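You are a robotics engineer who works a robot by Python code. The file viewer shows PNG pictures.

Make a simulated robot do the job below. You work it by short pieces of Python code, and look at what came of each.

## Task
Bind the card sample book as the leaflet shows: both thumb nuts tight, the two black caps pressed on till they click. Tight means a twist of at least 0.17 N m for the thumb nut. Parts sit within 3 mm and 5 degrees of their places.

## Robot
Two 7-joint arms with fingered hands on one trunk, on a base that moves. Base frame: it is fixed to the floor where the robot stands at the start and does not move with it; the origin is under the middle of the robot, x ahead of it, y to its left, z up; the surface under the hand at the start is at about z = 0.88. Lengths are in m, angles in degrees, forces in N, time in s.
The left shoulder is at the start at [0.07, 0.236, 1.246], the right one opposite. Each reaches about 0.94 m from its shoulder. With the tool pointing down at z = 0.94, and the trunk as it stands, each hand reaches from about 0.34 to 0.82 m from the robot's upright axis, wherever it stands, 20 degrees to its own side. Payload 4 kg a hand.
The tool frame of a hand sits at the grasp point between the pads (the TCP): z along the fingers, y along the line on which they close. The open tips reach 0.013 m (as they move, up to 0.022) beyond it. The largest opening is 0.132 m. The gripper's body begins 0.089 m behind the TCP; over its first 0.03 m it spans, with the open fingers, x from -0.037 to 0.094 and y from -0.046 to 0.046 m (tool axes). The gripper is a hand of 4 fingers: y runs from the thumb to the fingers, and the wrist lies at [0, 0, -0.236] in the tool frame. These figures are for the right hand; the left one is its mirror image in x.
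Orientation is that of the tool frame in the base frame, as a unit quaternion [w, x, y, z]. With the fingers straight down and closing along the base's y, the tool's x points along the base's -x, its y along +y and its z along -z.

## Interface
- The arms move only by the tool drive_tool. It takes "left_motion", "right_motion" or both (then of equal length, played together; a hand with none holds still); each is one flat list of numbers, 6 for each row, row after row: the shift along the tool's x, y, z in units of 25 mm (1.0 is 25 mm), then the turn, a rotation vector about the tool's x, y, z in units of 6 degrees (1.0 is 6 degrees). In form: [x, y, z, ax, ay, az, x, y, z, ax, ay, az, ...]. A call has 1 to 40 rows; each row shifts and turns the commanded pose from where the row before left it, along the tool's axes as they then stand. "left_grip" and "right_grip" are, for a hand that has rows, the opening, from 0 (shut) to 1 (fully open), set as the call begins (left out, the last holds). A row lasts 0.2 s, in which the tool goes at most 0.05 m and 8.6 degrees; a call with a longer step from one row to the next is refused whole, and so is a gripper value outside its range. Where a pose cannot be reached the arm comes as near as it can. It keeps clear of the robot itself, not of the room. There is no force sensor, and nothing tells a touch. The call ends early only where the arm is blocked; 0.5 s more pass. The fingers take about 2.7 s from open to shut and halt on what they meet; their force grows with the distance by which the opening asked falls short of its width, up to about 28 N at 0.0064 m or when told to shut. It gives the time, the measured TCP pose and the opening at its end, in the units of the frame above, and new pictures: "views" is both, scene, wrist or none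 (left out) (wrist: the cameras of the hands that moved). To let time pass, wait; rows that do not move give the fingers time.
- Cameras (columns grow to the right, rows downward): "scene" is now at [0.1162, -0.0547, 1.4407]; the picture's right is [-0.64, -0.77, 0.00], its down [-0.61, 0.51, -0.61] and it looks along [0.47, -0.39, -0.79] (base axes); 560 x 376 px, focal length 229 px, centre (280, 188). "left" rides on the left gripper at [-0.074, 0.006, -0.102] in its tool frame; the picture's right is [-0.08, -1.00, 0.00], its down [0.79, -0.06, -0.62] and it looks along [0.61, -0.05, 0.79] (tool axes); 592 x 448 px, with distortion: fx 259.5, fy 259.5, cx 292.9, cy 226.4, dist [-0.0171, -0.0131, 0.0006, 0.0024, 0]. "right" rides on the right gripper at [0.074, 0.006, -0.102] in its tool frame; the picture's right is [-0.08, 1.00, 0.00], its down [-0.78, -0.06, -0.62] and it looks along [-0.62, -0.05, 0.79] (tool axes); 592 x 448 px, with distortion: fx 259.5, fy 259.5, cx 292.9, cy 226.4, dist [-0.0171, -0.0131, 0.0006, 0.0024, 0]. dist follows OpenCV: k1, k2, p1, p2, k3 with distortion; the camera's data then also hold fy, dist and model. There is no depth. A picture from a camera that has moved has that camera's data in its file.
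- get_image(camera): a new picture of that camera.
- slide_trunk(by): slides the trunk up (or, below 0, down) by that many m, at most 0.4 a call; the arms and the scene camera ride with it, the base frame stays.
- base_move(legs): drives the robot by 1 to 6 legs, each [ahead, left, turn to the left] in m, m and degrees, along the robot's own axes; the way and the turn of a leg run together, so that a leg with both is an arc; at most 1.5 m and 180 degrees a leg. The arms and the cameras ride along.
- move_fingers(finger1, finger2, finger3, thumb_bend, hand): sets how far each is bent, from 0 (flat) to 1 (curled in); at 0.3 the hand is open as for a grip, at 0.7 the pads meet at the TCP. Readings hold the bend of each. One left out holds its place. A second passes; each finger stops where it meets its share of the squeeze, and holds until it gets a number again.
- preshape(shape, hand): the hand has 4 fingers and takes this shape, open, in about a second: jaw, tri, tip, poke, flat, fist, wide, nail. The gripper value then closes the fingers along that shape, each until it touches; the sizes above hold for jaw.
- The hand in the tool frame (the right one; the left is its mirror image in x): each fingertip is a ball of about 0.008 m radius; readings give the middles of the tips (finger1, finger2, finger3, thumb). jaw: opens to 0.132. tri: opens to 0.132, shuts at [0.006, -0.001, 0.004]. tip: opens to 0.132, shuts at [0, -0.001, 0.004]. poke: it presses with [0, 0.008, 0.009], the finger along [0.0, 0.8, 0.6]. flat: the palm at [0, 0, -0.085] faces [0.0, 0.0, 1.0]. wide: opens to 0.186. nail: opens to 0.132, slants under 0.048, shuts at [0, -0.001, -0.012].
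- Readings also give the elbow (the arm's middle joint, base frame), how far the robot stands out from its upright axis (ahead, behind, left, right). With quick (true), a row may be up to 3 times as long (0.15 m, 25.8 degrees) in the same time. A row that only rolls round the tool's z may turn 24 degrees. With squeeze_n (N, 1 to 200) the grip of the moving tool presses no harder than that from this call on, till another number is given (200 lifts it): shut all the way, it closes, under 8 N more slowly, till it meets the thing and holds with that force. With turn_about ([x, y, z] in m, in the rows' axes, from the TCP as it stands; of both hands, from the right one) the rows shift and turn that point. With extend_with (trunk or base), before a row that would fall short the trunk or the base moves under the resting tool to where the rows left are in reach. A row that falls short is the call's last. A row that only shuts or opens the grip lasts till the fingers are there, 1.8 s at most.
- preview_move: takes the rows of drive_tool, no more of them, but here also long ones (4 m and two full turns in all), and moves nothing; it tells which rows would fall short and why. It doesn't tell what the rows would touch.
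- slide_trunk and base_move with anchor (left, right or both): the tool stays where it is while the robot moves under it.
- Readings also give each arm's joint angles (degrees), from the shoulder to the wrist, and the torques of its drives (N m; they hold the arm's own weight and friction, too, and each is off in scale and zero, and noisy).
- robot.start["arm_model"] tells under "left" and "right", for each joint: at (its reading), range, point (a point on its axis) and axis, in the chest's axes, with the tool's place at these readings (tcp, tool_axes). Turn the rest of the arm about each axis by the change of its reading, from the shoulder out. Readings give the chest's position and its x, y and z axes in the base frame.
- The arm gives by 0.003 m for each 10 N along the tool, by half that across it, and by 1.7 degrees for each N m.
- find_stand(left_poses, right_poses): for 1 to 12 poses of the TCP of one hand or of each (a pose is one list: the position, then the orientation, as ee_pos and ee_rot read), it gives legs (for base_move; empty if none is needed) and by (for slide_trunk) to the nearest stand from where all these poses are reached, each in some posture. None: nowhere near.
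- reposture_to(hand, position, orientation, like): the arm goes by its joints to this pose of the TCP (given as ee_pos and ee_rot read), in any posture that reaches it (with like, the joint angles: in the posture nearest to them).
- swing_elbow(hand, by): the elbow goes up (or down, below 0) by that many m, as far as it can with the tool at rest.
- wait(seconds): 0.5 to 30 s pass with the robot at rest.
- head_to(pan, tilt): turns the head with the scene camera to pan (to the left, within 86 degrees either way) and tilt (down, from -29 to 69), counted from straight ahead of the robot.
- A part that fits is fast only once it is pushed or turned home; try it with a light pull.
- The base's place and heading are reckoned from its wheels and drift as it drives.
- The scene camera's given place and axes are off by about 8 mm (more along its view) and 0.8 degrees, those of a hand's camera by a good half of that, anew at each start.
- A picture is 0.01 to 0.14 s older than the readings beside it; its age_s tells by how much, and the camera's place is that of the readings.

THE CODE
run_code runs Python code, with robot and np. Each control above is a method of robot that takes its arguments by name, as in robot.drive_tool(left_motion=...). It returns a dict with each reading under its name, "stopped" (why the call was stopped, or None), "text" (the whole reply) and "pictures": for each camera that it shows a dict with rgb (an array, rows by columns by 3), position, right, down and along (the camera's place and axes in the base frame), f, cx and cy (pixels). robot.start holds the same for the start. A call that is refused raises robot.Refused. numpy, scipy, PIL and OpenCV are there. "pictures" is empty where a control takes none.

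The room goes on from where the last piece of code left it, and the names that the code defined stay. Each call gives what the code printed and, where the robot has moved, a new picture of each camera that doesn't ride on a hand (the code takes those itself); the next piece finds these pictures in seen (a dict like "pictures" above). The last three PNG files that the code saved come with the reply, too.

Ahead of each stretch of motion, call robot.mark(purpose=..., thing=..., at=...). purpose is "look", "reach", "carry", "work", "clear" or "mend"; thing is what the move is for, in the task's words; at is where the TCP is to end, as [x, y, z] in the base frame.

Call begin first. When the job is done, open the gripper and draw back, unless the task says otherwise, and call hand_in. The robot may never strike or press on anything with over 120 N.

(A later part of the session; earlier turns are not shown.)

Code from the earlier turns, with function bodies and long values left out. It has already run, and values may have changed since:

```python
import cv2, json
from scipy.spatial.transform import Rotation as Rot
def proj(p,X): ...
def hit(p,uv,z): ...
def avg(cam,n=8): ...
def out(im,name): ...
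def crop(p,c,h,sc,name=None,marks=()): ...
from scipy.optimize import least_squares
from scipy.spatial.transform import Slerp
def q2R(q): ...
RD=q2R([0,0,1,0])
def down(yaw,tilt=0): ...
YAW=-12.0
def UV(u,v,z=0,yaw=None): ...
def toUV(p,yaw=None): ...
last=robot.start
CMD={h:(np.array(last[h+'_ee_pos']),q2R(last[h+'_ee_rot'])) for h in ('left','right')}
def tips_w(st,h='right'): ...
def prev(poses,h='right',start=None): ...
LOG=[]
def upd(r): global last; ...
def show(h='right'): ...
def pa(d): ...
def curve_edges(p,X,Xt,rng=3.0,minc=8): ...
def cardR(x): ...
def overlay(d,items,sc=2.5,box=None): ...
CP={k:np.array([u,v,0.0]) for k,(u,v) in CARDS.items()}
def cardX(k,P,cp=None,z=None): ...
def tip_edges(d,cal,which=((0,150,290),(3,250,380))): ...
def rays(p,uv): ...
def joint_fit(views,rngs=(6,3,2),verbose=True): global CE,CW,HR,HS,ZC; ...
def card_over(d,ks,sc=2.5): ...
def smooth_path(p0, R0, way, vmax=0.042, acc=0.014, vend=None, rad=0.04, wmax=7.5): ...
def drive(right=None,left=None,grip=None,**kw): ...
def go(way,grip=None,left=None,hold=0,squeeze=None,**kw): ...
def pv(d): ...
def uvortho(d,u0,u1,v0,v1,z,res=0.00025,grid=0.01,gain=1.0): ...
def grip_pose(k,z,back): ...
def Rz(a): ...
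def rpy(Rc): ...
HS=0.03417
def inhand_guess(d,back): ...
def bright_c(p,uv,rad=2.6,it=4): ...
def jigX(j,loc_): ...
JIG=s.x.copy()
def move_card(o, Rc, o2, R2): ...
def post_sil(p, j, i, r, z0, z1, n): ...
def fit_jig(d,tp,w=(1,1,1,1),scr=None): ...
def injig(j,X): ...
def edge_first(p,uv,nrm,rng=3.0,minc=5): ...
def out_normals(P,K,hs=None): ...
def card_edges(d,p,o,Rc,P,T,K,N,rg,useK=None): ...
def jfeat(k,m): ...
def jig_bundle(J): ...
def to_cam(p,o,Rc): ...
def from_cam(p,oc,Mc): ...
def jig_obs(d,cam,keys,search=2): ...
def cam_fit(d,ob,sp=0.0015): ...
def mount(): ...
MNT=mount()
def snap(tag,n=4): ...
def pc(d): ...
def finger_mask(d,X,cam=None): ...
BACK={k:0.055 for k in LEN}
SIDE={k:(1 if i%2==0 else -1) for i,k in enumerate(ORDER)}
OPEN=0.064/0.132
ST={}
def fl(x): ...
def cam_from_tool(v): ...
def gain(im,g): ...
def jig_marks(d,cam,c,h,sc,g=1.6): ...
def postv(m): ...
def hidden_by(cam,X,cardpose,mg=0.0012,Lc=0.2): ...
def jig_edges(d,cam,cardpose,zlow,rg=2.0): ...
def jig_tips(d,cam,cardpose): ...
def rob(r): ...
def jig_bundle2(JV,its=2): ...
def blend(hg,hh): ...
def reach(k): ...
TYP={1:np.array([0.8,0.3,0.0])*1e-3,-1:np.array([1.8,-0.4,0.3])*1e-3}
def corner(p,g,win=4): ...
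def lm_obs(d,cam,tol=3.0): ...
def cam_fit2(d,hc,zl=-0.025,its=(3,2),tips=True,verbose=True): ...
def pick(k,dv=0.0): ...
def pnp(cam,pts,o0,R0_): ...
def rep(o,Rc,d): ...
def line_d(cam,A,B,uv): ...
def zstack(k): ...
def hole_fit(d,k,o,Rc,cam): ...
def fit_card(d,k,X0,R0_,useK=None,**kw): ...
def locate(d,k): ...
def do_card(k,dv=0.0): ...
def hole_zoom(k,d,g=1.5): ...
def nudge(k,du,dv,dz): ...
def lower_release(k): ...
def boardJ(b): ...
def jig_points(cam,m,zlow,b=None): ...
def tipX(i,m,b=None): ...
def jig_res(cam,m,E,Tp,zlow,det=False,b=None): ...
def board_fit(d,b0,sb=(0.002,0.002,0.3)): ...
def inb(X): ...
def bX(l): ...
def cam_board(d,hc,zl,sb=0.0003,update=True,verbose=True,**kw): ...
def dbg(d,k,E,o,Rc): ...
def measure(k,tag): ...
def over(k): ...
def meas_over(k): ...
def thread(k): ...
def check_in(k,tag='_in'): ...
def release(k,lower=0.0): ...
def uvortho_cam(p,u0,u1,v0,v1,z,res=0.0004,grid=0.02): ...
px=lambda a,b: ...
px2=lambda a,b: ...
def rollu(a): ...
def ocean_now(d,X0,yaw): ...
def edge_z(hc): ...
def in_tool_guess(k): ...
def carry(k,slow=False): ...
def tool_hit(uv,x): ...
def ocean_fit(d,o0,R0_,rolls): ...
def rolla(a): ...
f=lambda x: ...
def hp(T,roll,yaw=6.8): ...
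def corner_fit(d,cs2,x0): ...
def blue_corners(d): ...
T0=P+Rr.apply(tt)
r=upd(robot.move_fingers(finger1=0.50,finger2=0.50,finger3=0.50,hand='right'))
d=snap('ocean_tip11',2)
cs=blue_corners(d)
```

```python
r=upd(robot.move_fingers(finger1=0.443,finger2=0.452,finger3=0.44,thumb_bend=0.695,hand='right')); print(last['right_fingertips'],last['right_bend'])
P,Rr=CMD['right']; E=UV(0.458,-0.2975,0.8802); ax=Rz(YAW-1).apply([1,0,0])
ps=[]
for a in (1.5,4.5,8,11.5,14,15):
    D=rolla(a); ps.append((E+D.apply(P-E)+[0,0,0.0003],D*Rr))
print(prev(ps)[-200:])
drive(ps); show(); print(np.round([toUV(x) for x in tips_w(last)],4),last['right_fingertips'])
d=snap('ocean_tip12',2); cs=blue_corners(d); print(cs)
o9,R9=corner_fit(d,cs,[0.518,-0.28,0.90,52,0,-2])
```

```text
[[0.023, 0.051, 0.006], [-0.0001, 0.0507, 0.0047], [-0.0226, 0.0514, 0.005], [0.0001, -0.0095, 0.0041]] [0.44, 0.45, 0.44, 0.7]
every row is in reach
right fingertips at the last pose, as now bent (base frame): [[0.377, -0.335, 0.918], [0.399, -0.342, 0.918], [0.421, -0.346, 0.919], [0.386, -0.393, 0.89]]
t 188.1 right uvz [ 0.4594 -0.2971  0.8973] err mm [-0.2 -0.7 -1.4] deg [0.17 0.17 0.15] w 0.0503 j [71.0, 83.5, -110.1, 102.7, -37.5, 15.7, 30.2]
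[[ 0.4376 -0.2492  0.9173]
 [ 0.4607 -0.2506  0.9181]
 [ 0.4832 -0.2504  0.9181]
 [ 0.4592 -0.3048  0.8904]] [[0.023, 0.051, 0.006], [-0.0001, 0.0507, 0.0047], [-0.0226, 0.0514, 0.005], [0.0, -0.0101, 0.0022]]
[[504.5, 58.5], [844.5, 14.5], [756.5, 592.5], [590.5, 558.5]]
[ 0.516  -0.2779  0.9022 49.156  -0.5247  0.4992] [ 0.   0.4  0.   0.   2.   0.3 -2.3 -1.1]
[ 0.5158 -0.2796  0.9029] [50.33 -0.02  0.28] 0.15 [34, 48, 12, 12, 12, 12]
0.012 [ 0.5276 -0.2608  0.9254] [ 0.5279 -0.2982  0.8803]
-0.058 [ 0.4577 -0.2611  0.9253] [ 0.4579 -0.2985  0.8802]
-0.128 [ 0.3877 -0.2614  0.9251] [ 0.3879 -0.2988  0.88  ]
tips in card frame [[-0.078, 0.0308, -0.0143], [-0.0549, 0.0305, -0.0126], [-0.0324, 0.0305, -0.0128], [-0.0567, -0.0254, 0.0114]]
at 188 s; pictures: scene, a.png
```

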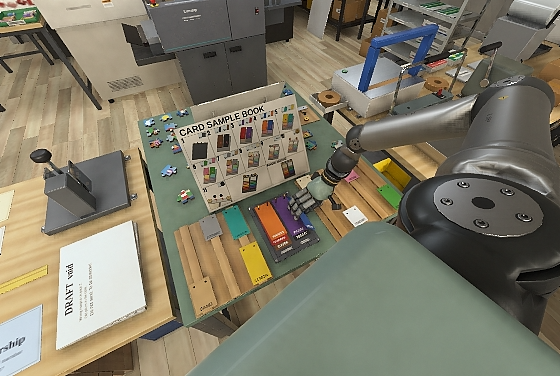

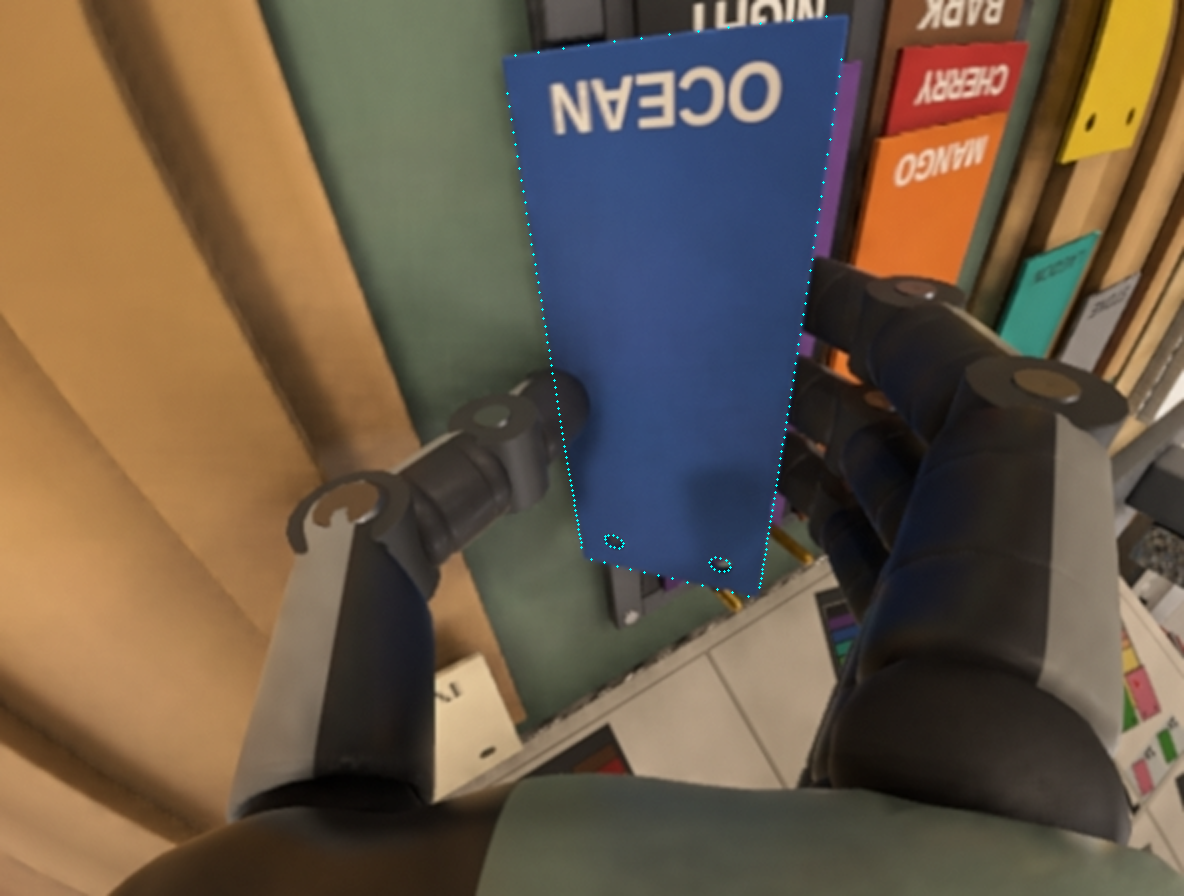

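```python
P,Rr=CMD['right']; Pm,Rm=np.array(last['right_ee_pos']),q2R(last['right_ee_rot'])
Eu=o9+R9.apply([-0.058,0.0293,-0.002]); El=o9+R9.apply([-0.058,-0.0293,-0.002]); et=Rm.inv().apply(Eu-Pm); off=P+Rr.apply(et)-Eu; ax=Rz(YAW).apply([1,0,0])
ps=[]
for t in (0.06,0.2,0.38,0.56,0.74,0.9,1):
    Rt=rolla(-19*t)*Rr; Et=El+rolla(11.5*t).apply(Eu-El)+off*(1-0.5*t)+[0,0,-0.0025*t]; ps.append((Et-Rt.apply(et),Rt))
drive(ps); show(); print(np.round([toUV(x) for x in tips_w(last)],4),last['right_fingertips'])
d=snap('ocean_tip13',2); cs=blue_corners(d); print(cs)
o10,R10=corner_fit(d,cs,[0.518,-0.285,0.905,60,0,0])
```

```text
t 189.9 right uvz [ 0.4592 -0.3143  0.9149] err mm [-0.3 -1.2 -0.9] deg [-0.09 -0.04 -0.09] w 0.0507 j [78.5, 81.0, -109.4, 111.3, -54.5, -5.0, 39.9]
[[ 0.4375 -0.2624  0.9179]
 [ 0.4606 -0.2636  0.9193]
 [ 0.4831 -0.2634  0.9193]
 [ 0.4589 -0.3243  0.9093]] [[0.023, 0.051, 0.006], [-0.0001, 0.0507, 0.0047], [-0.0226, 0.0514, 0.005], [0.0001, -0.0108, 0.0037]]
[[604.5, 46.5], [858.5, 14.5], [760.5, 600.5], [638.5, 504.5]]
[ 0.5181 -0.2843  0.9045 62.4724  0.3315  0.1727] [ 0.5 -0.8 -0.5  0.4  1.1  0.2 -1.   0. ]
[ 0.5177 -0.2851  0.9065] [61.56  0.86  0.03] 0.1 [32, 60, 12, 12, 12, 10]
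0.012 [ 0.5299 -0.271   0.9321] [ 0.5295 -0.2989  0.8806]
-0.058 [ 0.4599 -0.2715  0.933 ] [ 0.4595 -0.2995  0.8814]
-0.128 [ 0.3899 -0.2721  0.9338] [ 0.3895 -0.3     0.8823]
tips in card frame [[-0.0801, 0.0202, -0.0155], [-0.0571, 0.021, -0.0135], [-0.0346, 0.0213, -0.0134], [-0.0592, -0.0166, 0.0351]]
at 190 s; pictures: scene, a.png
```

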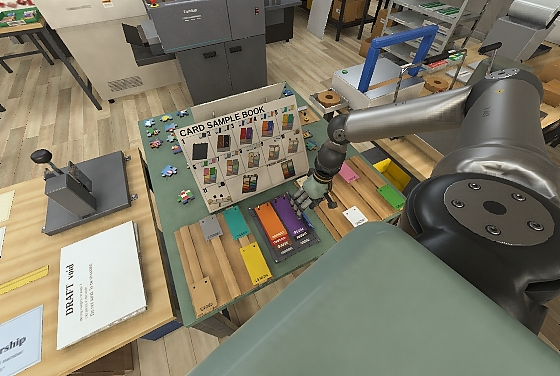

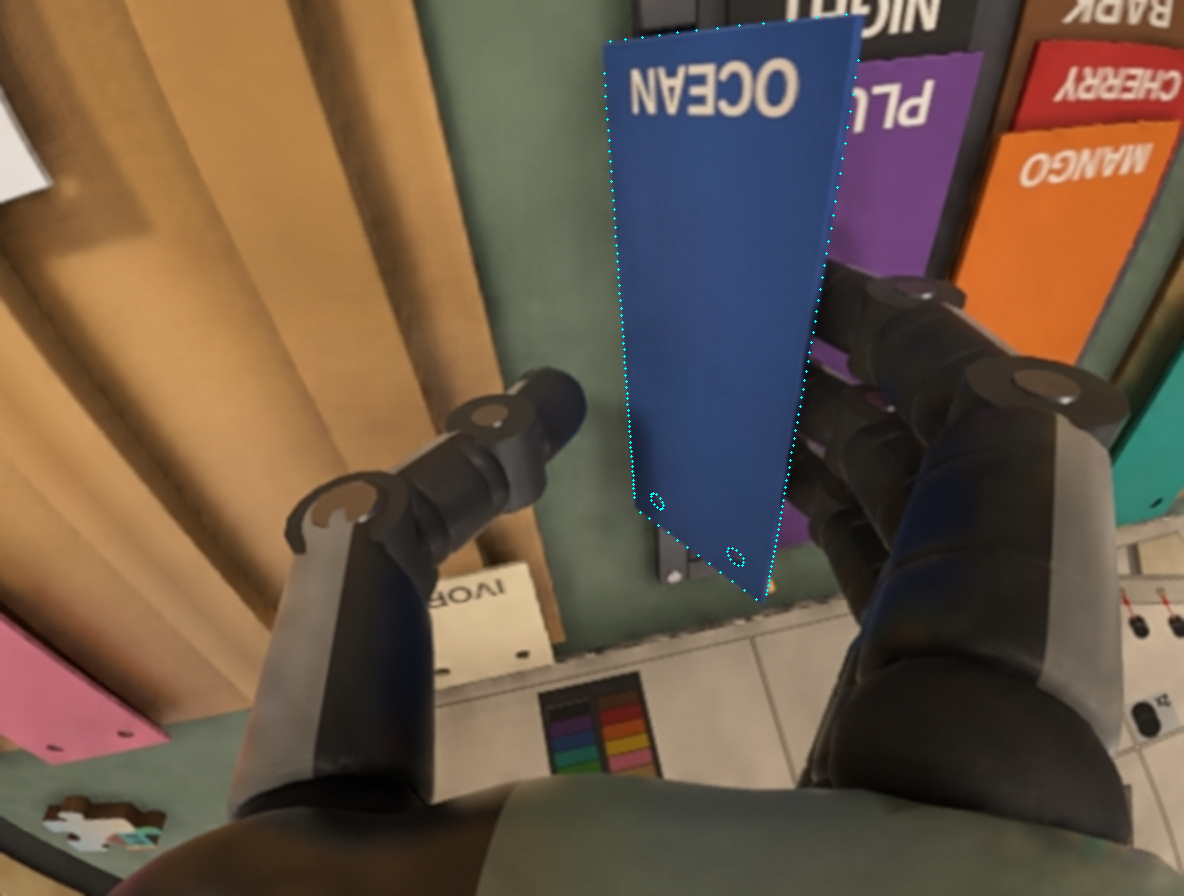

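```python
r=upd(robot.move_fingers(finger1=0.73,finger2=0.73,finger3=0.73,hand='right')); print(last['right_fingertips'],last['right_bend'])
P,Rr=CMD['right']; drive([(P,Rr)]*2+[(P+UV(0,0.001,0.0005),Rr)]); print(last['right_fingertips'],last['right_bend'])
print(np.round([toUV(x) for x in tips_w(last)],4))
d=snap('ocean_pinch',3); out(cv2.resize(d['p']['rgb'],None,fx=2,fy=2,interpolation=cv2.INTER_CUBIC),'a.png')
s=avg('scene',4); out(crop(s,(305,205),55,8),'b.png')
```

```text
[[0.023, 0.0316, 0.0066], [-0.0001, 0.0342, 0.0054], [-0.0233, 0.0326, 0.0052], [0.0001, -0.0108, 0.0037]] [0.55, 0.54, 0.55, 0.7]
[[0.0229, 0.0151, 0.0052], [-0.0002, 0.0177, 0.0053], [-0.0231, 0.0145, 0.0044], [0.0001, -0.0108, 0.0037]] [0.66, 0.64, 0.66, 0.7]
[[ 0.4378 -0.2975  0.9143]
 [ 0.4609 -0.2955  0.9148]
 [ 0.4837 -0.2994  0.9153]
 [ 0.4599 -0.3238  0.9113]]
at 192 s; pictures: scene, a.png, b.png
```

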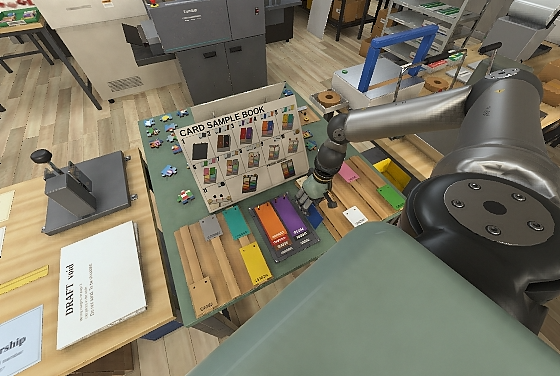

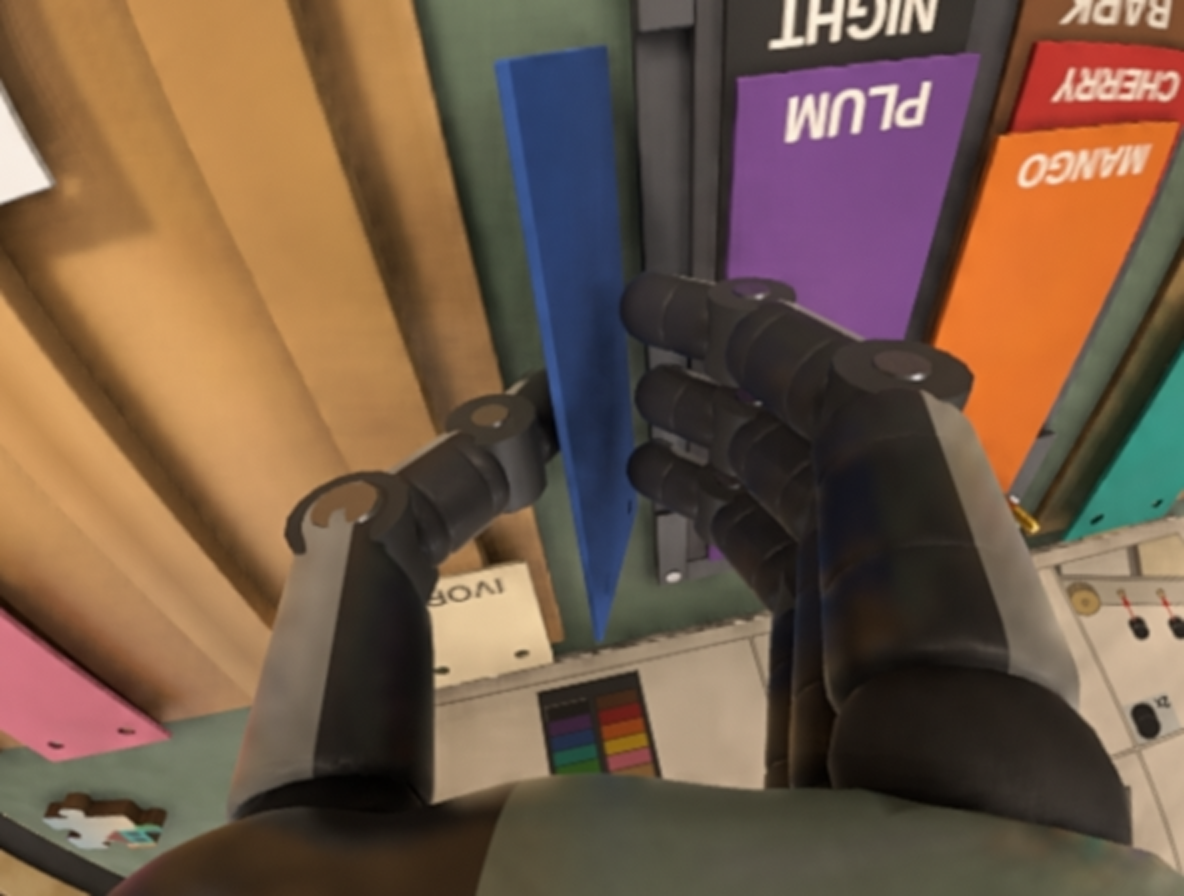

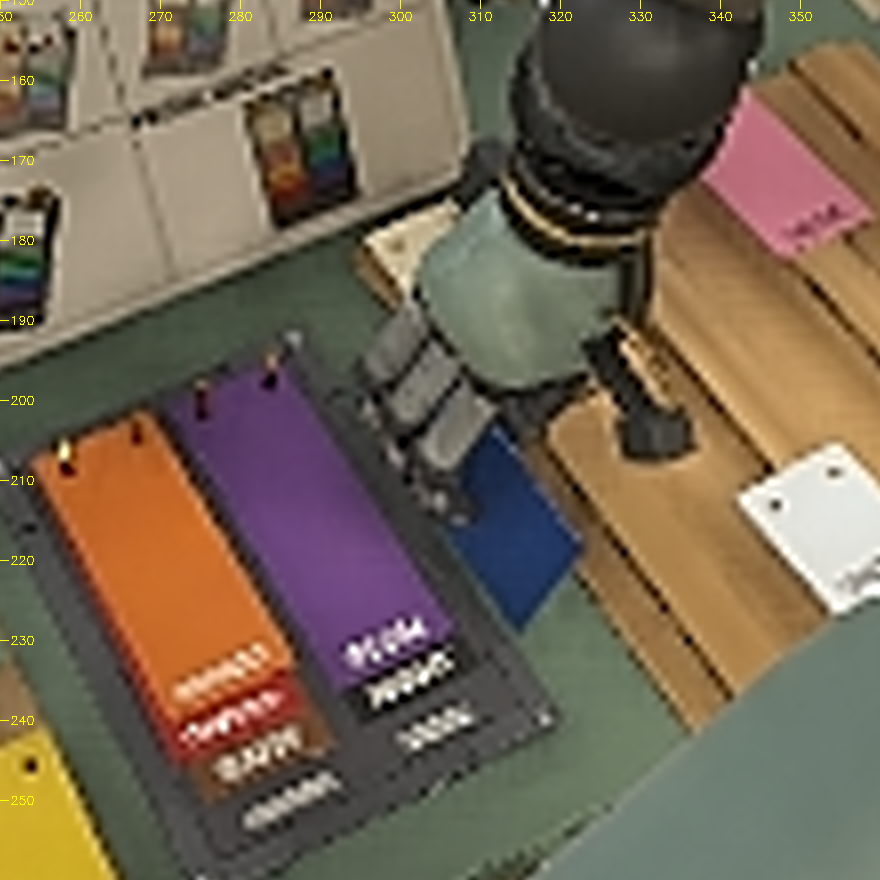

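```python
P,Rr=CMD['right']; Rk=down(YAW); P1=UV(0.4595,-0.3045,0.9160); sl=Slerp([0,1],Rot.concatenate([Rr,Rk]))
drive([(P+(P1-P)*t,sl(t)) for t in (0.15,0.4,0.7,0.92,1,1)]); print(last['right_fingertips'],last['right_gripper_width'])
if last['right_gripper_width']<0.004:
    robot.mark(purpose='mend',thing='OCEAN card',at=fl(UV(0.44,-0.39,0.917)))
    go([(P1+[0,0,0.028],Rk),(UV(0.440,-0.392,0.944),Rk),(UV(0.440,-0.392,0.934),Rk)],acc=0.008,vend=0.004,rad=0.02,hold=1)
d=snap('ocean_rail',4); out(cv2.resize(d['p']['rgb'],None,fx=2,fy=2,interpolation=cv2.INTER_CUBIC),'a.png'); print(last['right_fingertips'],last['right_gripper_width'])
s=avg('scene',4); out(crop(s,(335,195),55,8),'b.png')
```

```text
[[0.0231, 0.0028, 0.0019], [0.0002, 0.0033, 0.002], [-0.0228, 0.0019, 0.0011], [0.0002, -0.0129, 0.0037]] 0.0131
[[0.0231, 0.0028, 0.0019], [0.0002, 0.0033, 0.002], [-0.0228, 0.0019, 0.0011], [0.0002, -0.0129, 0.0037]] 0.0131
at 195 s; pictures: scene, a.png, b.png
```

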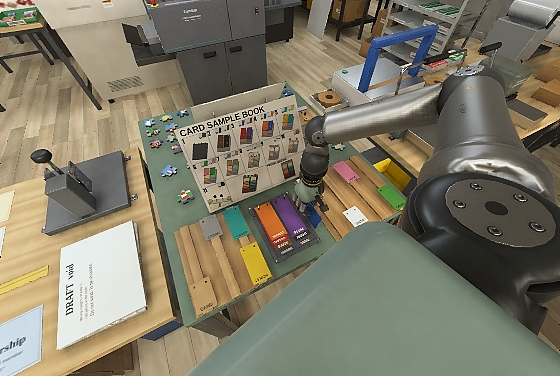

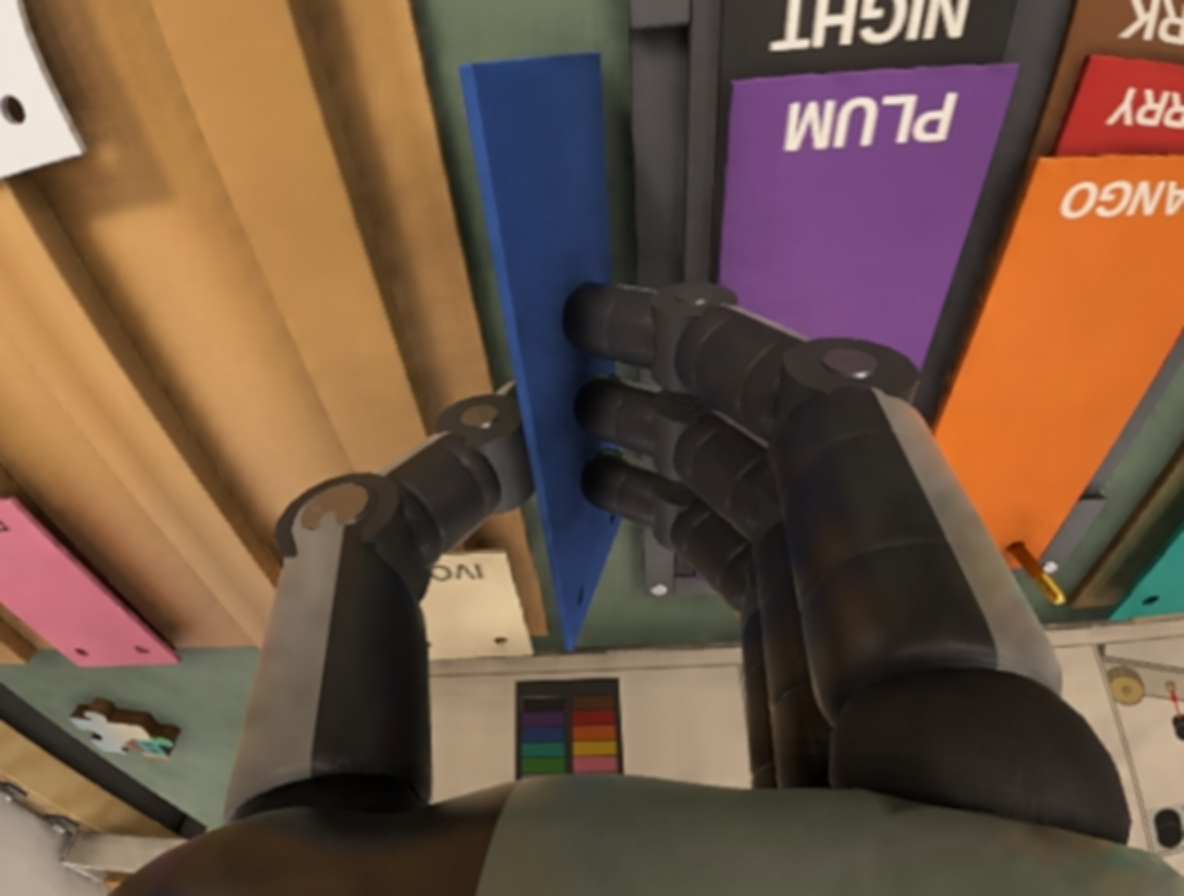

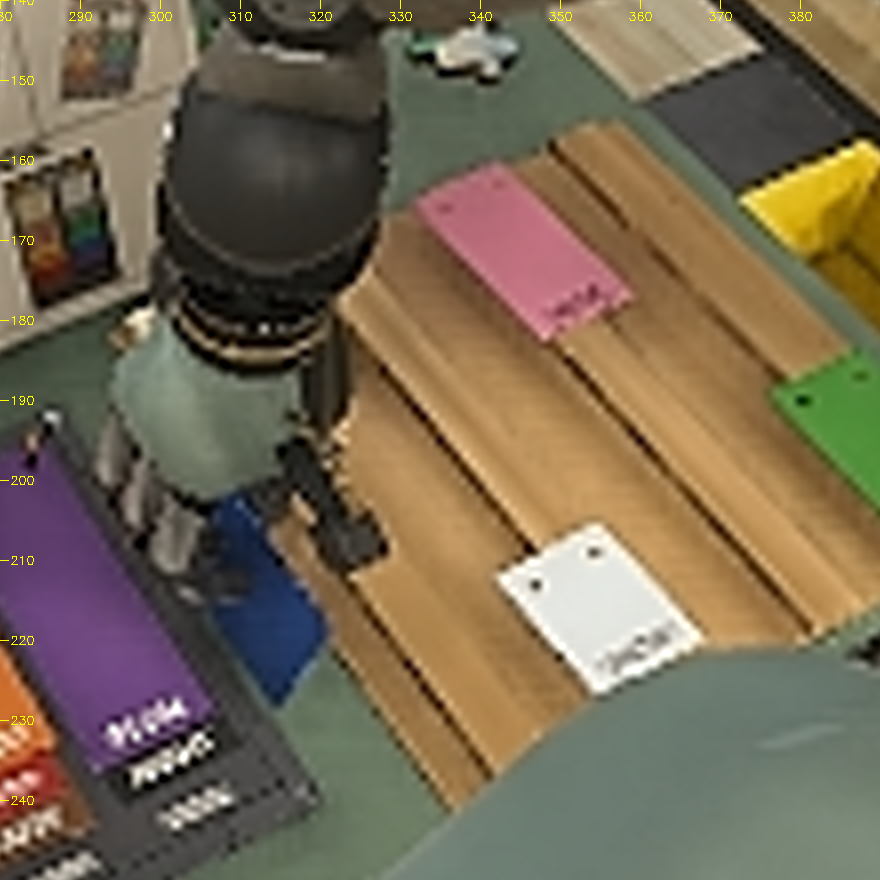

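```python
P,Rr=CMD['right']
drive([(P+UV(0,0.001,0),Rr),(P+UV(0,0.002,0),Rr),(P+UV(0,0.002,0),Rr)],grip=0.0); print(last['right_fingertips'],last['right_gripper_width'])
ft_=np.array(last['right_fingertips'])
if ft_[:3,1].mean()-ft_[3,1]<0.0225:
    robot.mark(purpose='mend',thing='OCEAN card',at=fl(UV(0.44,-0.39,0.917)))
    go([(P+[0,0,0.028],Rk),(UV(0.440,-0.392,0.944),Rk),(UV(0.440,-0.392,0.934),Rk)],acc=0.008,vend=0.004,rad=0.02,hold=1)
d=snap('ocean_rail',4); out(cv2.resize(d['p']['rgb'],None,fx=2,fy=2,interpolation=cv2.INTER_CUBIC),'a.png'); print(last['right_fingertips'],last['right_gripper_width'])
s=avg('scene',4); out(crop(s,(335,195),55,8),'b.png')
```

```text
[[0.0227, 0.0057, 0.0044], [-0.0005, 0.0059, 0.0043], [-0.023, 0.006, 0.0031], [-0.0002, -0.0103, 0.0029]] 0.0034
t 197.8 right uvz [ 0.4393 -0.392   0.9342] err mm [-0.7 -0.   0.2] deg [0.1  0.13 0.07] w 0.0028 j [79.6, 87.2, -106.9, 112.6, -64.5, -10.6, 35.1]
[[0.0231, 0.0046, 0.0035], [-0.0007, 0.0048, 0.0033], [-0.0233, 0.0045, 0.003], [0.0004, -0.0109, 0.0034]] 0.0028
at 198 s; pictures: scene, a.png, b.png
```

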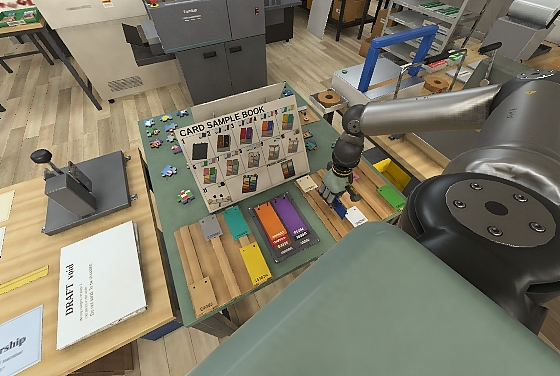

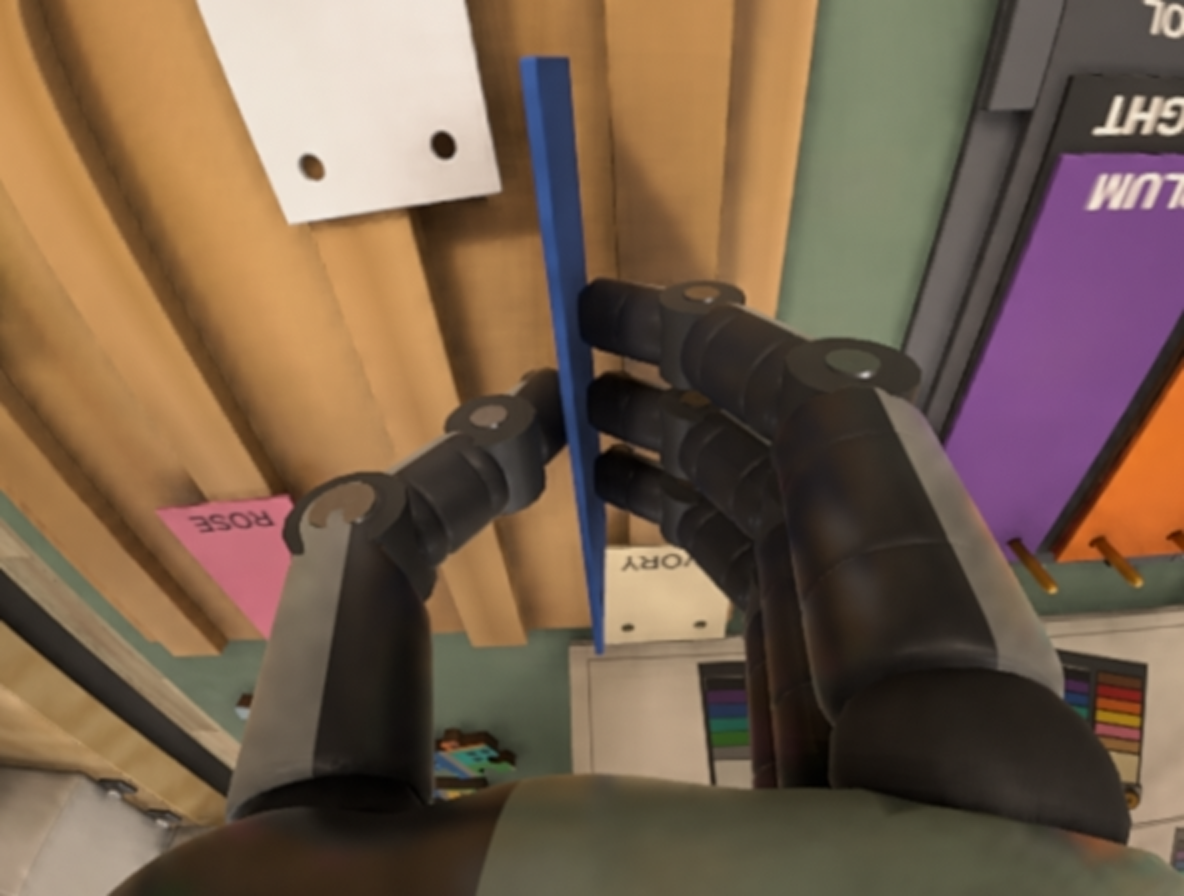

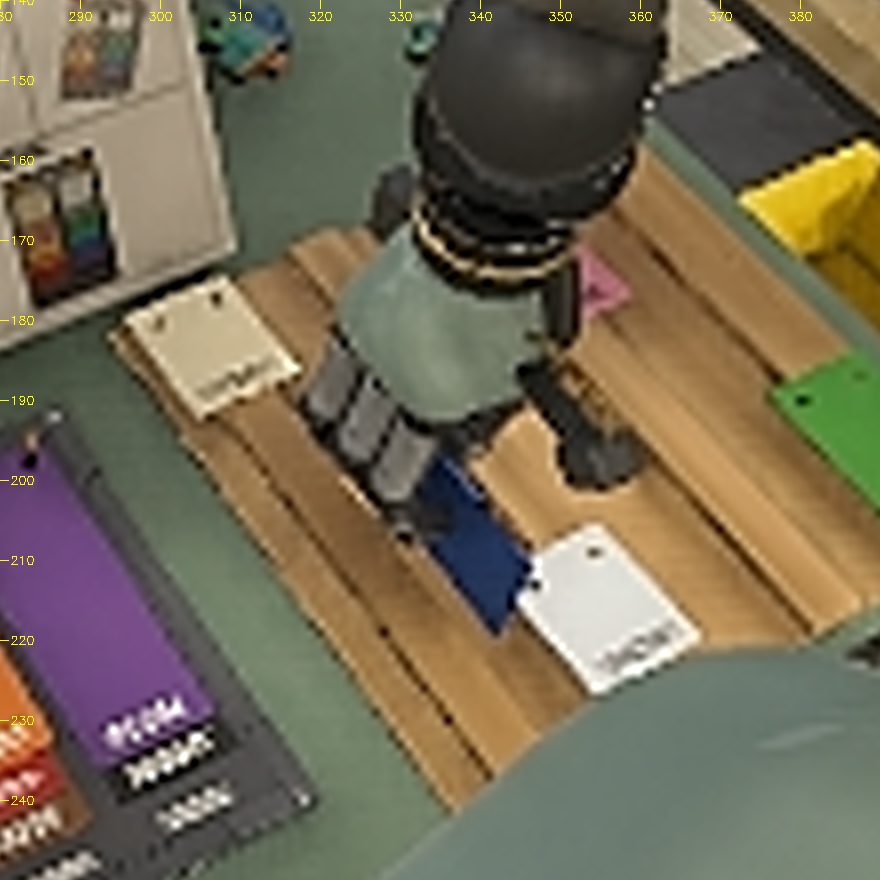

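```python
d=LOG[-1]; cam=pc(d)
obs=[([-0.1286,0.0293,0],(522,58)),([-0.1286,0.0293,-0.002],(538,58)),([-0.1286,-0.0293,-0.002],(569,58)),([0.0122,0.0293,0],(596,653)),([0.0122,0.0293,-0.002],(604,653))]
def f(x):
    Rg=Rz(YAW)*Rot.from_euler('xyz',x[3:],degrees=True); og=UV(*x[:3])
    r=[proj(cam,og+Rg.apply(X))-(np.array(uv)/2-0.25) for X,uv in obs]
    return np.r_[np.concatenate(r),(x[0]-0.4985)/0.003,(x[2]-0.9255)/0.003,x[4]/2]
s_=least_squares(f,[0.498,-0.396,0.926,90,0,0],x_scale=[1e-3]*3+[1]*3); print(np.round(s_.x,4),np.round(s_.fun,1))
Rg=Rz(YAW)*Rot.from_euler('xyz',s_.x[3:],degrees=True); og=UV(*s_.x[:3])
for x in (0.0122,-0.058,-0.1286): print(np.round(toUV(og+Rg.apply([x,0.0293,-0.002])),4),np.round(toUV(og+Rg.apply([x,-0.0293,-0.002])),4))
for uv in ((607,10),(620,270),(735,10),(718,270),(627,520)): print(np.round(toUV(hit(cam,np.array(uv)/2-0.25,0.8928)),4))
o_s,R_s,inf=fit_card(d,'SNOW',UV(0.385,-0.442,0.8945),Rz(YAW+3),rngs=(8,4,2),cam=cam,prior=(0.01,0.01,0.002,2,1,6)); print('snow',np.round(toUV(o_s),4),rpy(R_s),inf['res'])
```

```text
[ 0.4991 -0.3958  0.9259 91.964  -0.3045  0.2095] [ 0.3  0.4 -0.3 -0.4 -0.  -0.1  0.3  0.  -0.3 -0.   0.2  0.1 -0.2]
[ 0.5112 -0.3948  0.9554] [ 0.5115 -0.3928  0.8968]
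[ 0.441  -0.3951  0.955 ] [ 0.4413 -0.3931  0.8964]
[ 0.3704 -0.3953  0.9546] [ 0.3707 -0.3933  0.8961]
[ 0.3627 -0.3843  0.8928]
[ 0.4202 -0.3837  0.8928]
[ 0.3647 -0.3565  0.8928]
[ 0.4222 -0.3562  0.8928]
[ 0.5195 -0.3848  0.8928]
snow [ 0.3863 -0.443   0.8949] [-1.1   0.41  2.52] 0.07
at 198 s; pictures: none, as the robot has not moved
```

```python
El=og+Rg.apply([-0.058,-0.0293,-0.002]); D=rollu(-14); P,Rr=CMD['right']; Et=UV(0.4413,-0.3953,0.8830)
P2_,R2_=Et+D.apply(P-El),D*Rr; print(np.round(toUV(P2_),4))
go([(P2_+[0,0,0.005],R2_),(P2_,R2_)],acc=0.006,vend=0.002,rad=0.004,wmax=4)
drive([(P2_,R2_)]*2,grip=0.020/0.132); print(last['right_gripper_width'])
d=snap('ocean_open',2); im1=cv2.resize(d['p']['rgb'],None,fx=1.3,fy=1.3)
go([(P2_+UV(0,0.026,0.040),rollu(-6)*Rr)],acc=0.008,vend=0.008,hold=1)
d=snap('ocean_laid',3); out(np.hstack([im1,cv2.resize(d['p']['rgb'],None,fx=1.3,fy=1.3)]),'a.png')
```

```text
[ 0.44   -0.3852  0.9192]
t 200.1 right uvz [ 0.4396 -0.3853  0.9196] err mm [-0.4 -0.1  0.4] deg [ 0.01  0.14 -0.05] w 0.0027 j [84.4, 75.3, -115.5, 114.6, -73.3, -22.7, 51.7]
0.0203
t 202.9 right uvz [ 0.4393 -0.3603  0.9594] err mm [-0.7 -1.2  0.2] deg [-0.12  0.05  0.04] w 0.0203 j [88.2, 81.2, -110.8, 119.7, -75.0, -15.4, 49.7]
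at 203 s; pictures: scene, a.png
```

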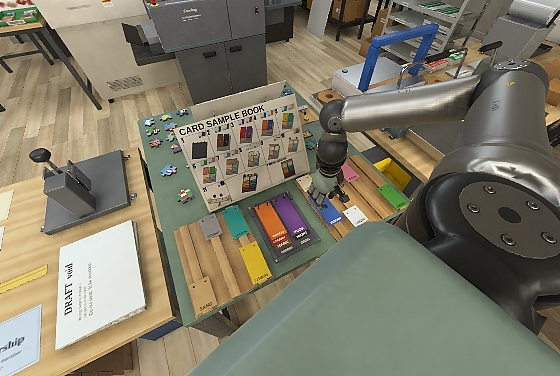

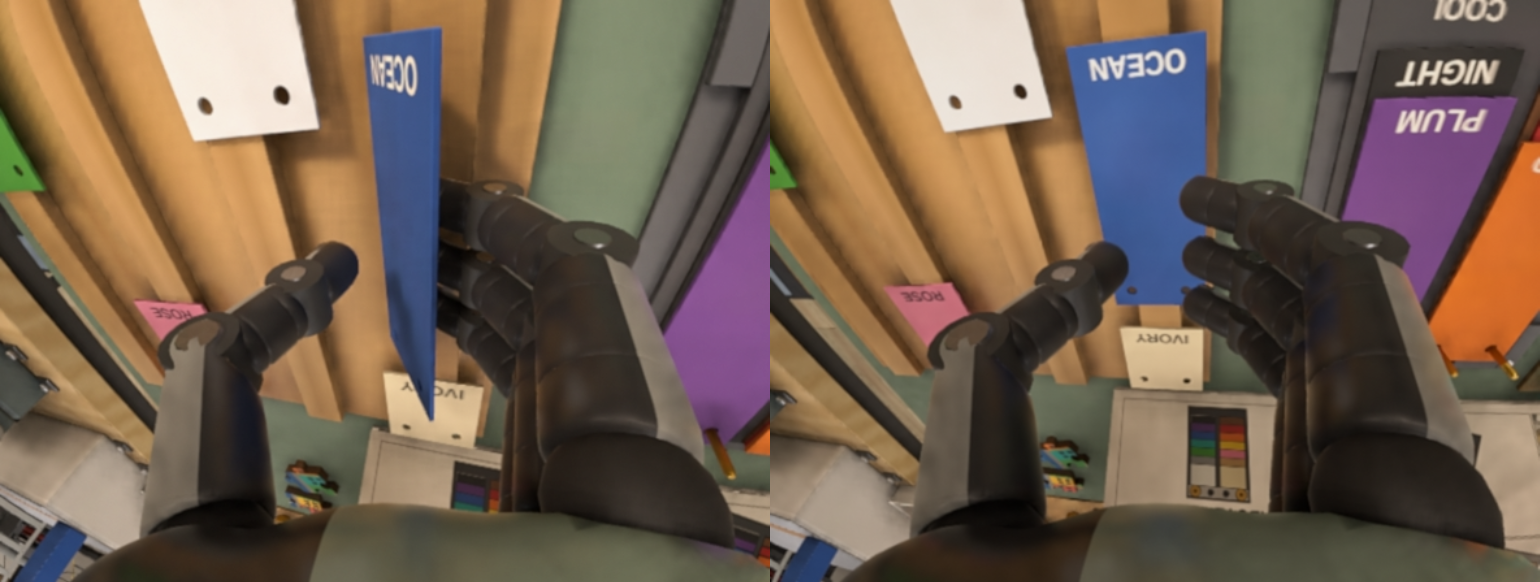

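```python
GR=1.5; SQ=6
def downg(yaw): return rollu(GR)*down(yaw)
def in_tool_guess(k): return np.array([-BACK[k],-0.0010,0.0030])
def grip_pose(k,z,back): return cardX(k,np.array([-back,0.0013,0]),z=z),downg(YAW+CP[k][2])
def intool(k,hc): 
    c,zf,zt,pt=edge_z(hc); return 'in tool x %.1f y %.1f finger edge %.1f thumb edge %.1f pitch %.1f yaw %.1f'%((MNT[0]+MNT[1].apply(hc[0]))[0]*1e3,c[1]*1e3,zf*1e3,zt*1e3,pt,np.degrees((RD*MNT[1]*Rot.from_matrix(hc[1])).as_rotvec())[2])
def tipsz(): return np.round(np.array(last['right_fingertips'])[:,1:]*1e3,1).tolist()
def pick(k,dv=0.0):
    d=LOG[-1]; e=0.5*((pa(d)['position']-pc(d)['position'])+(np.array(d['st']['right_ee_pos'])-d['cmd'][0]))
    o,Rc=ST[k]['o']+0.7*e,ST[k]['Rc']; o[2]=0.7*o[2]+0.3*0.8945
    Rk=downg(YAW+rpy(Rc)[2]); P=o-Rk.apply(in_tool_guess(k)+[0,-dv,-0.0003])
    go([(P+[0,0,0.012],Rk),(P,Rk)],acc=0.007,vend=0.004,rad=0.008)
    drive([CMD['right']],grip=0.0,squeeze_n=SQ); w=last['right_gripper_width']
    if w>0.0575: drive([CMD['right']]); w=last['right_gripper_width']
    print('grip',last['time'],w,tipsz())
    d=snap(k+'_grip',3); p=pc(d)
    o,Rc,inf=fit_card(d,k,o,ST[k]['Rc'],rngs=(7,3,2),cam=p,prior=(0.003,0.003,0.002,2,2,2))
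    ST[k]['hc']=ST[k]['hg']=to_cam(p,o,Rc); print(intool(k,ST[k]['hc']),rpy(Rc),inf['res'],inf['n'])
    c,zf,zt,pt=edge_z(ST[k]['hc'])
    return 0.051<w<0.059 and inf['res']<0.2 and 0.0008<zt<0.0031 and 0.0025<zf<0.005
def carry(k,slow=False):
    p0,R0_=CMD['right']; hc=ST[k]['hc']; ot=MNT[0]+MNT[1].apply(hc[0]); ry=np.degrees((RD*MNT[1]*Rot.from_matrix(hc[1])).as_rotvec())[2]
    Rk=downg(YAW+JIG[3]-ry); tg=(bX(np.array([-0.030,SIDE[k]*HS,0.0078])-TYP[SIDE[k]])-Rk.apply(ot),Rk)
    robot.mark(purpose='carry',thing=k+' card',at=fl(tg[0]+UV(0.03,0,-0.009)))
    via=tg[0]+UV(-0.008,0,0.010)
    go([(np.array([p0[0],p0[1],0.940]),R0_),(via,tg[1]),tg],acc=0.010,rad=0.025,vend=0.004,hold=1)
    im=measure(k,'_hov'); print(intool(k,ST[k]['hc']),tipsz()); return im
k='OCEAN'; BACK[k]=0.055; d=LOG[-1]
o1,R1,inf=fit_card(d,k,UV(0.4995,-0.371,0.8945),Rz(YAW),rngs=(10,6,3,2),cam=pa(d),prior=(0.01,0.01,0.002,1,1,6)); print(np.round(toUV(o1),4),rpy(R1),inf['res'],inf['n'])
CP[k]=np.r_[toUV(o1)[:2],rpy(R1)[2]]; CP['SNOW']=np.array([0.386,-0.4428,2.6])
P,Rk=grip_pose(k,0.923,BACK[k]); robot.mark(purpose='reach',thing='OCEAN card',at=fl([P[0],P[1],0.898]))
go([(P+[0,0,0.02],Rk),(P,Rk)],grip=OPEN,acc=0.006,rad=0.012,vend=0.004,hold=1)
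out(locate(snap(k+'_pre'),k),'a.png'); print(tipsz(),last['right_gripper_width'])
```

```text
[ 0.4991 -0.3707  0.8943] [0.19 0.54 0.99] 0.09 [23, 43, 9, 0, 5, 12]
t 204.3 right uvz [ 0.4434 -0.3714  0.9224] err mm [-0.7 -1.  -0.6] deg [-0.01  0.06 -0.24] w 0.0633 j [83.5, 84.6, -112.3, 113.0, -62.4, -10.4, 36.8]
OCEAN at [ 0.4998 -0.3699  0.8937] [0.   0.4  1.11] expected [ 0.4991 -0.3707  0.99  ] 0.07 [60, 60, 12, 0, 12, 12] [0.0, 0.0, 0.19, None, 0.1, 0.01] 35.7
[[39.6, 4.6], [39.6, 6.2], [40.1, 4.6], [-41.1, 3.1]] 0.0633
at 204 s; pictures: scene, a.png
```

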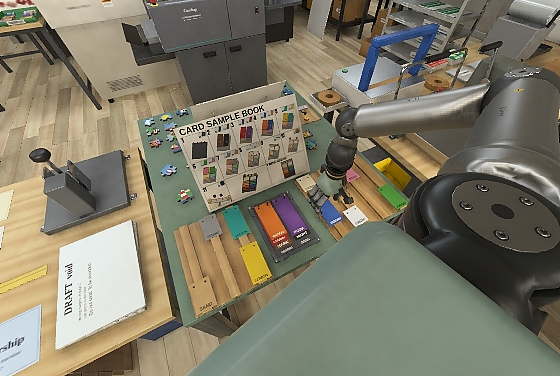

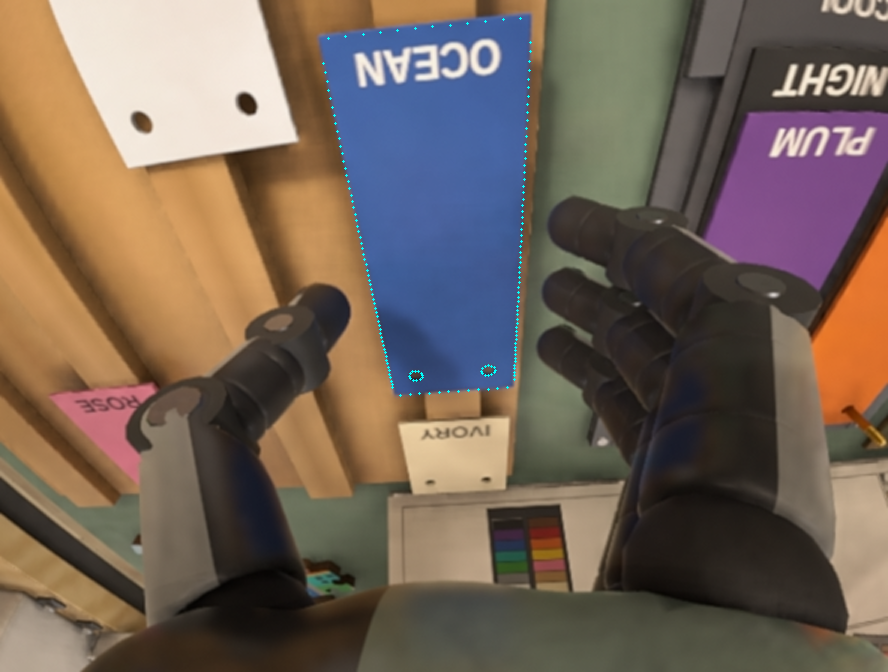

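```python
ok=pick(k); print(ok)
def refit(k,tag):
    d=snap(k+tag,3); o,Rc,inf=fit_card(d,k,*from_cam(pa(d),*ST[k]['hc']),rngs=(5,3,2),cam=pa(d),prior=(0.003,0.003,0.003,3,3,2)); hc=to_cam(pa(d),o,Rc)
    print(last['time'],intool(k,hc),inf['res'],last['right_gripper_width'],tipsz()); return d,hc,inf
if ok:
    P,Rr=CMD['right']; robot.mark(purpose='carry',thing='OCEAN card',at=fl(bX([-0.055,-HS,0.003])))
    drive([(P+[0,0,z],Rr) for z in (0.001,0.003,0.005,0.006,0.006,0.006,0.006)])
    d,hc,inf=refit(k,'_lift'); out(overlay(d,[(proj(pa(d),inf['X']),(0,255,255))],2),'a.png')
```

```text
t 205.5 right uvz [ 0.4454 -0.3701  0.8974] err mm [1.1 0.3 0.9] deg [-0.32 -0.2  -0.48] w 0.0633 j [80.2, 82.2, -113.5, 110.2, -57.9, -11.4, 35.8]
grip 206.6 0.0555 [[34.8, 6.3], [33.0, 5.4], [33.5, 5.3], [-39.4, 2.7]]
in tool x -54.7 y -3.9 finger edge 3.7 thumb edge 2.5 pitch 0.6 yaw -0.7 [0.38 0.59 0.44] 0.07 [40, 54, 12, 0, 12, 12]
True
208.1 in tool x -54.8 y -2.9 finger edge 3.5 thumb edge 3.0 pitch 1.1 yaw -0.2 0.06 0.0542 [[34.1, 5.8], [33.9, 4.9], [33.5, 5.3], [-37.6, 4.3]]
at 208 s; pictures: scene, a.png
```

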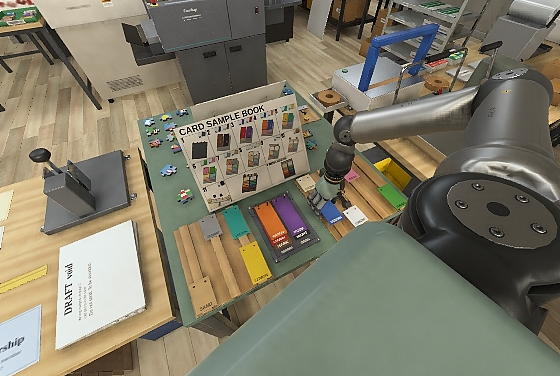

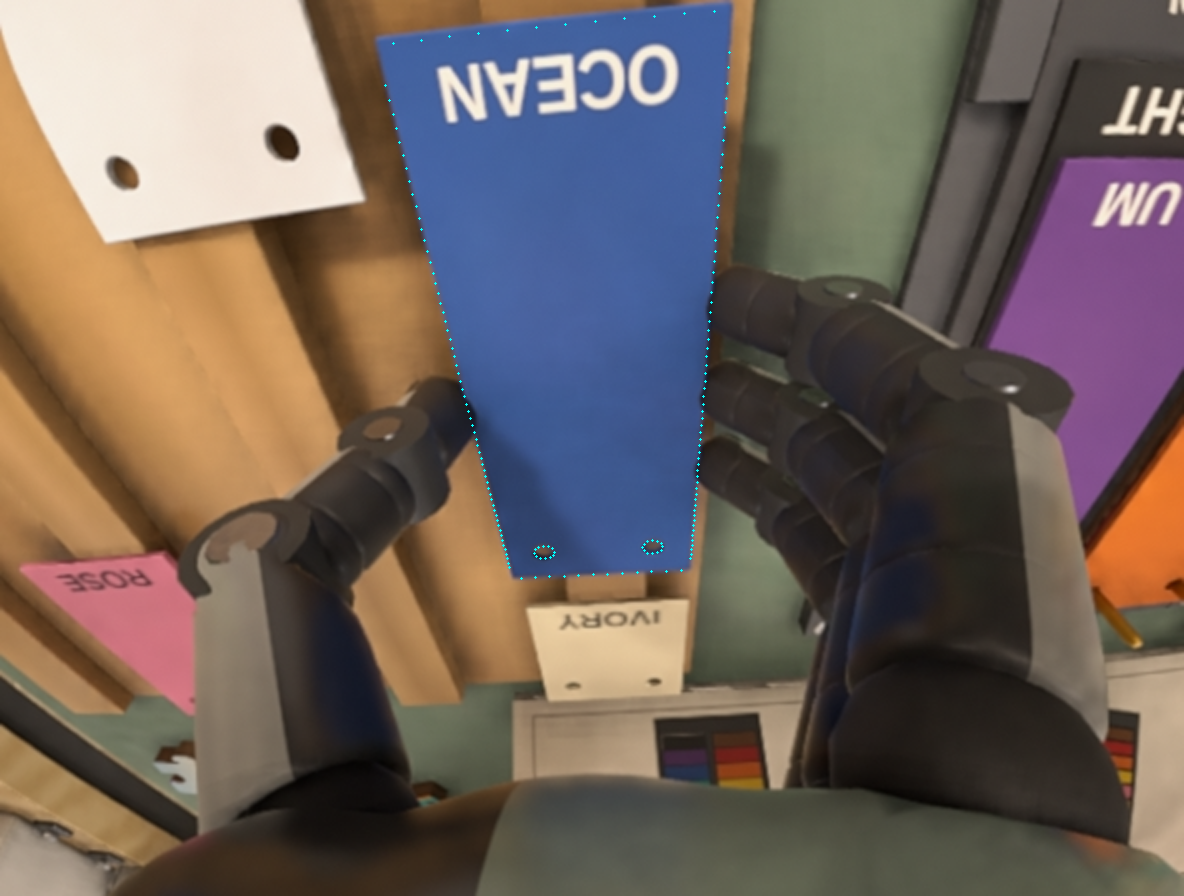

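```python
ST[k]['hc']=ST[k]['hg']=hc
ims=[carry(k)]
if ST[k]['hov_ok']:
    ims.append(over(k)); print(intool(k,ST[k]['hb']),tipsz())
    if ST[k]['over_ok']: ims.append(thread(k))
out(np.vstack(ims),'a.png'); print(ST[k].get('ok'))
```

```text
t 210.5 right uvz [ 0.4577 -0.2442  0.9294] err mm [-0.5 -2.5 -0.4] deg [ 0.02 -0.18  0.11] w 0.0542 j [84.5, 66.9, -112.0, 117.7, -65.2, -13.6, 59.1]
  board [-0.49 -1.01 -0.  ] {'p1+': (19, -0.19), 'p1-': (19, -0.01), 'p2+': (5, 0.2), 'p2-': (6, -0.23), 'p3+': (6, -0.15), 'p3-': (6, 0.28), 's1': (6, -0.1), 't1': [0.0, 0.1], 't2': [-0.3, -0.6], 't3': [-0.5, 1.3]} {'A': [0.0, -0.0], 'C': [0.0, 0.1]}
OCEAN hover [-31.8 -35.8   8.3] [0.94 0.71 0.72] in tool [-0.0543 -0.0031  0.0039] 0.06 [40, 52, 12, 0, 12, 12] [0.02, 0.0, 0.06, None, -0.21, 0.07]
in tool x -54.3 y -2.8 finger edge 3.4 thumb edge 2.8 pitch 0.9 yaw -0.2 [[34.1, 5.8], [33.9, 4.9], [33.5, 5.3], [-37.6, 4.3]]
t 211.6 right uvz [ 0.4887 -0.2422  0.9265] err mm [-0.5 -1.6 -1.3] deg [ 0.01 -0.06 -0.06] w 0.0542 j [84.3, 63.7, -110.7, 111.4, -65.2, -10.9, 57.2]
  board [-0.49 -1.01 -0.  ] {'s1': (10, 0.07)} {'A': [-0.0, 0.0], 'C': [0.1, 0.0]}
OCEAN over [  0.2 -33.6   5.2] [0.79 0.9  0.09] err [ 0.6 -0.6 -1. ] 0.07 [0.0, -0.0, 0.03, None, 0.0, 0.21]
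in tool x -54.5 y -2.8 finger edge 3.5 thumb edge 2.7 pitch 1.0 yaw -0.3 [[34.1, 5.8], [33.9, 4.9], [33.5, 5.3], [-37.6, 4.3]]
correct [ 0.1 -0.5]
t 212.9 right uvz [ 0.4906 -0.2422  0.9206] err mm [ 1.2 -1.1 -0.4] deg [ 0.01 -0.06 -0.06] w 0.0544 j [83.5, 63.4, -110.9, 110.6, -64.3, -11.3, 56.7]
card shift in tool mm [ 0.1 -0.4 -0.8] [ 0.94  0.18 -0.32] 0.04
  rigid [  1. -34.  -1.] real [  1.  -34.4  -0.2]
[  0.5 -35.4  -0.2] [ 1.    0.16 -0.3 ]
True
at 213 s; pictures: scene, b.png, a.png
```

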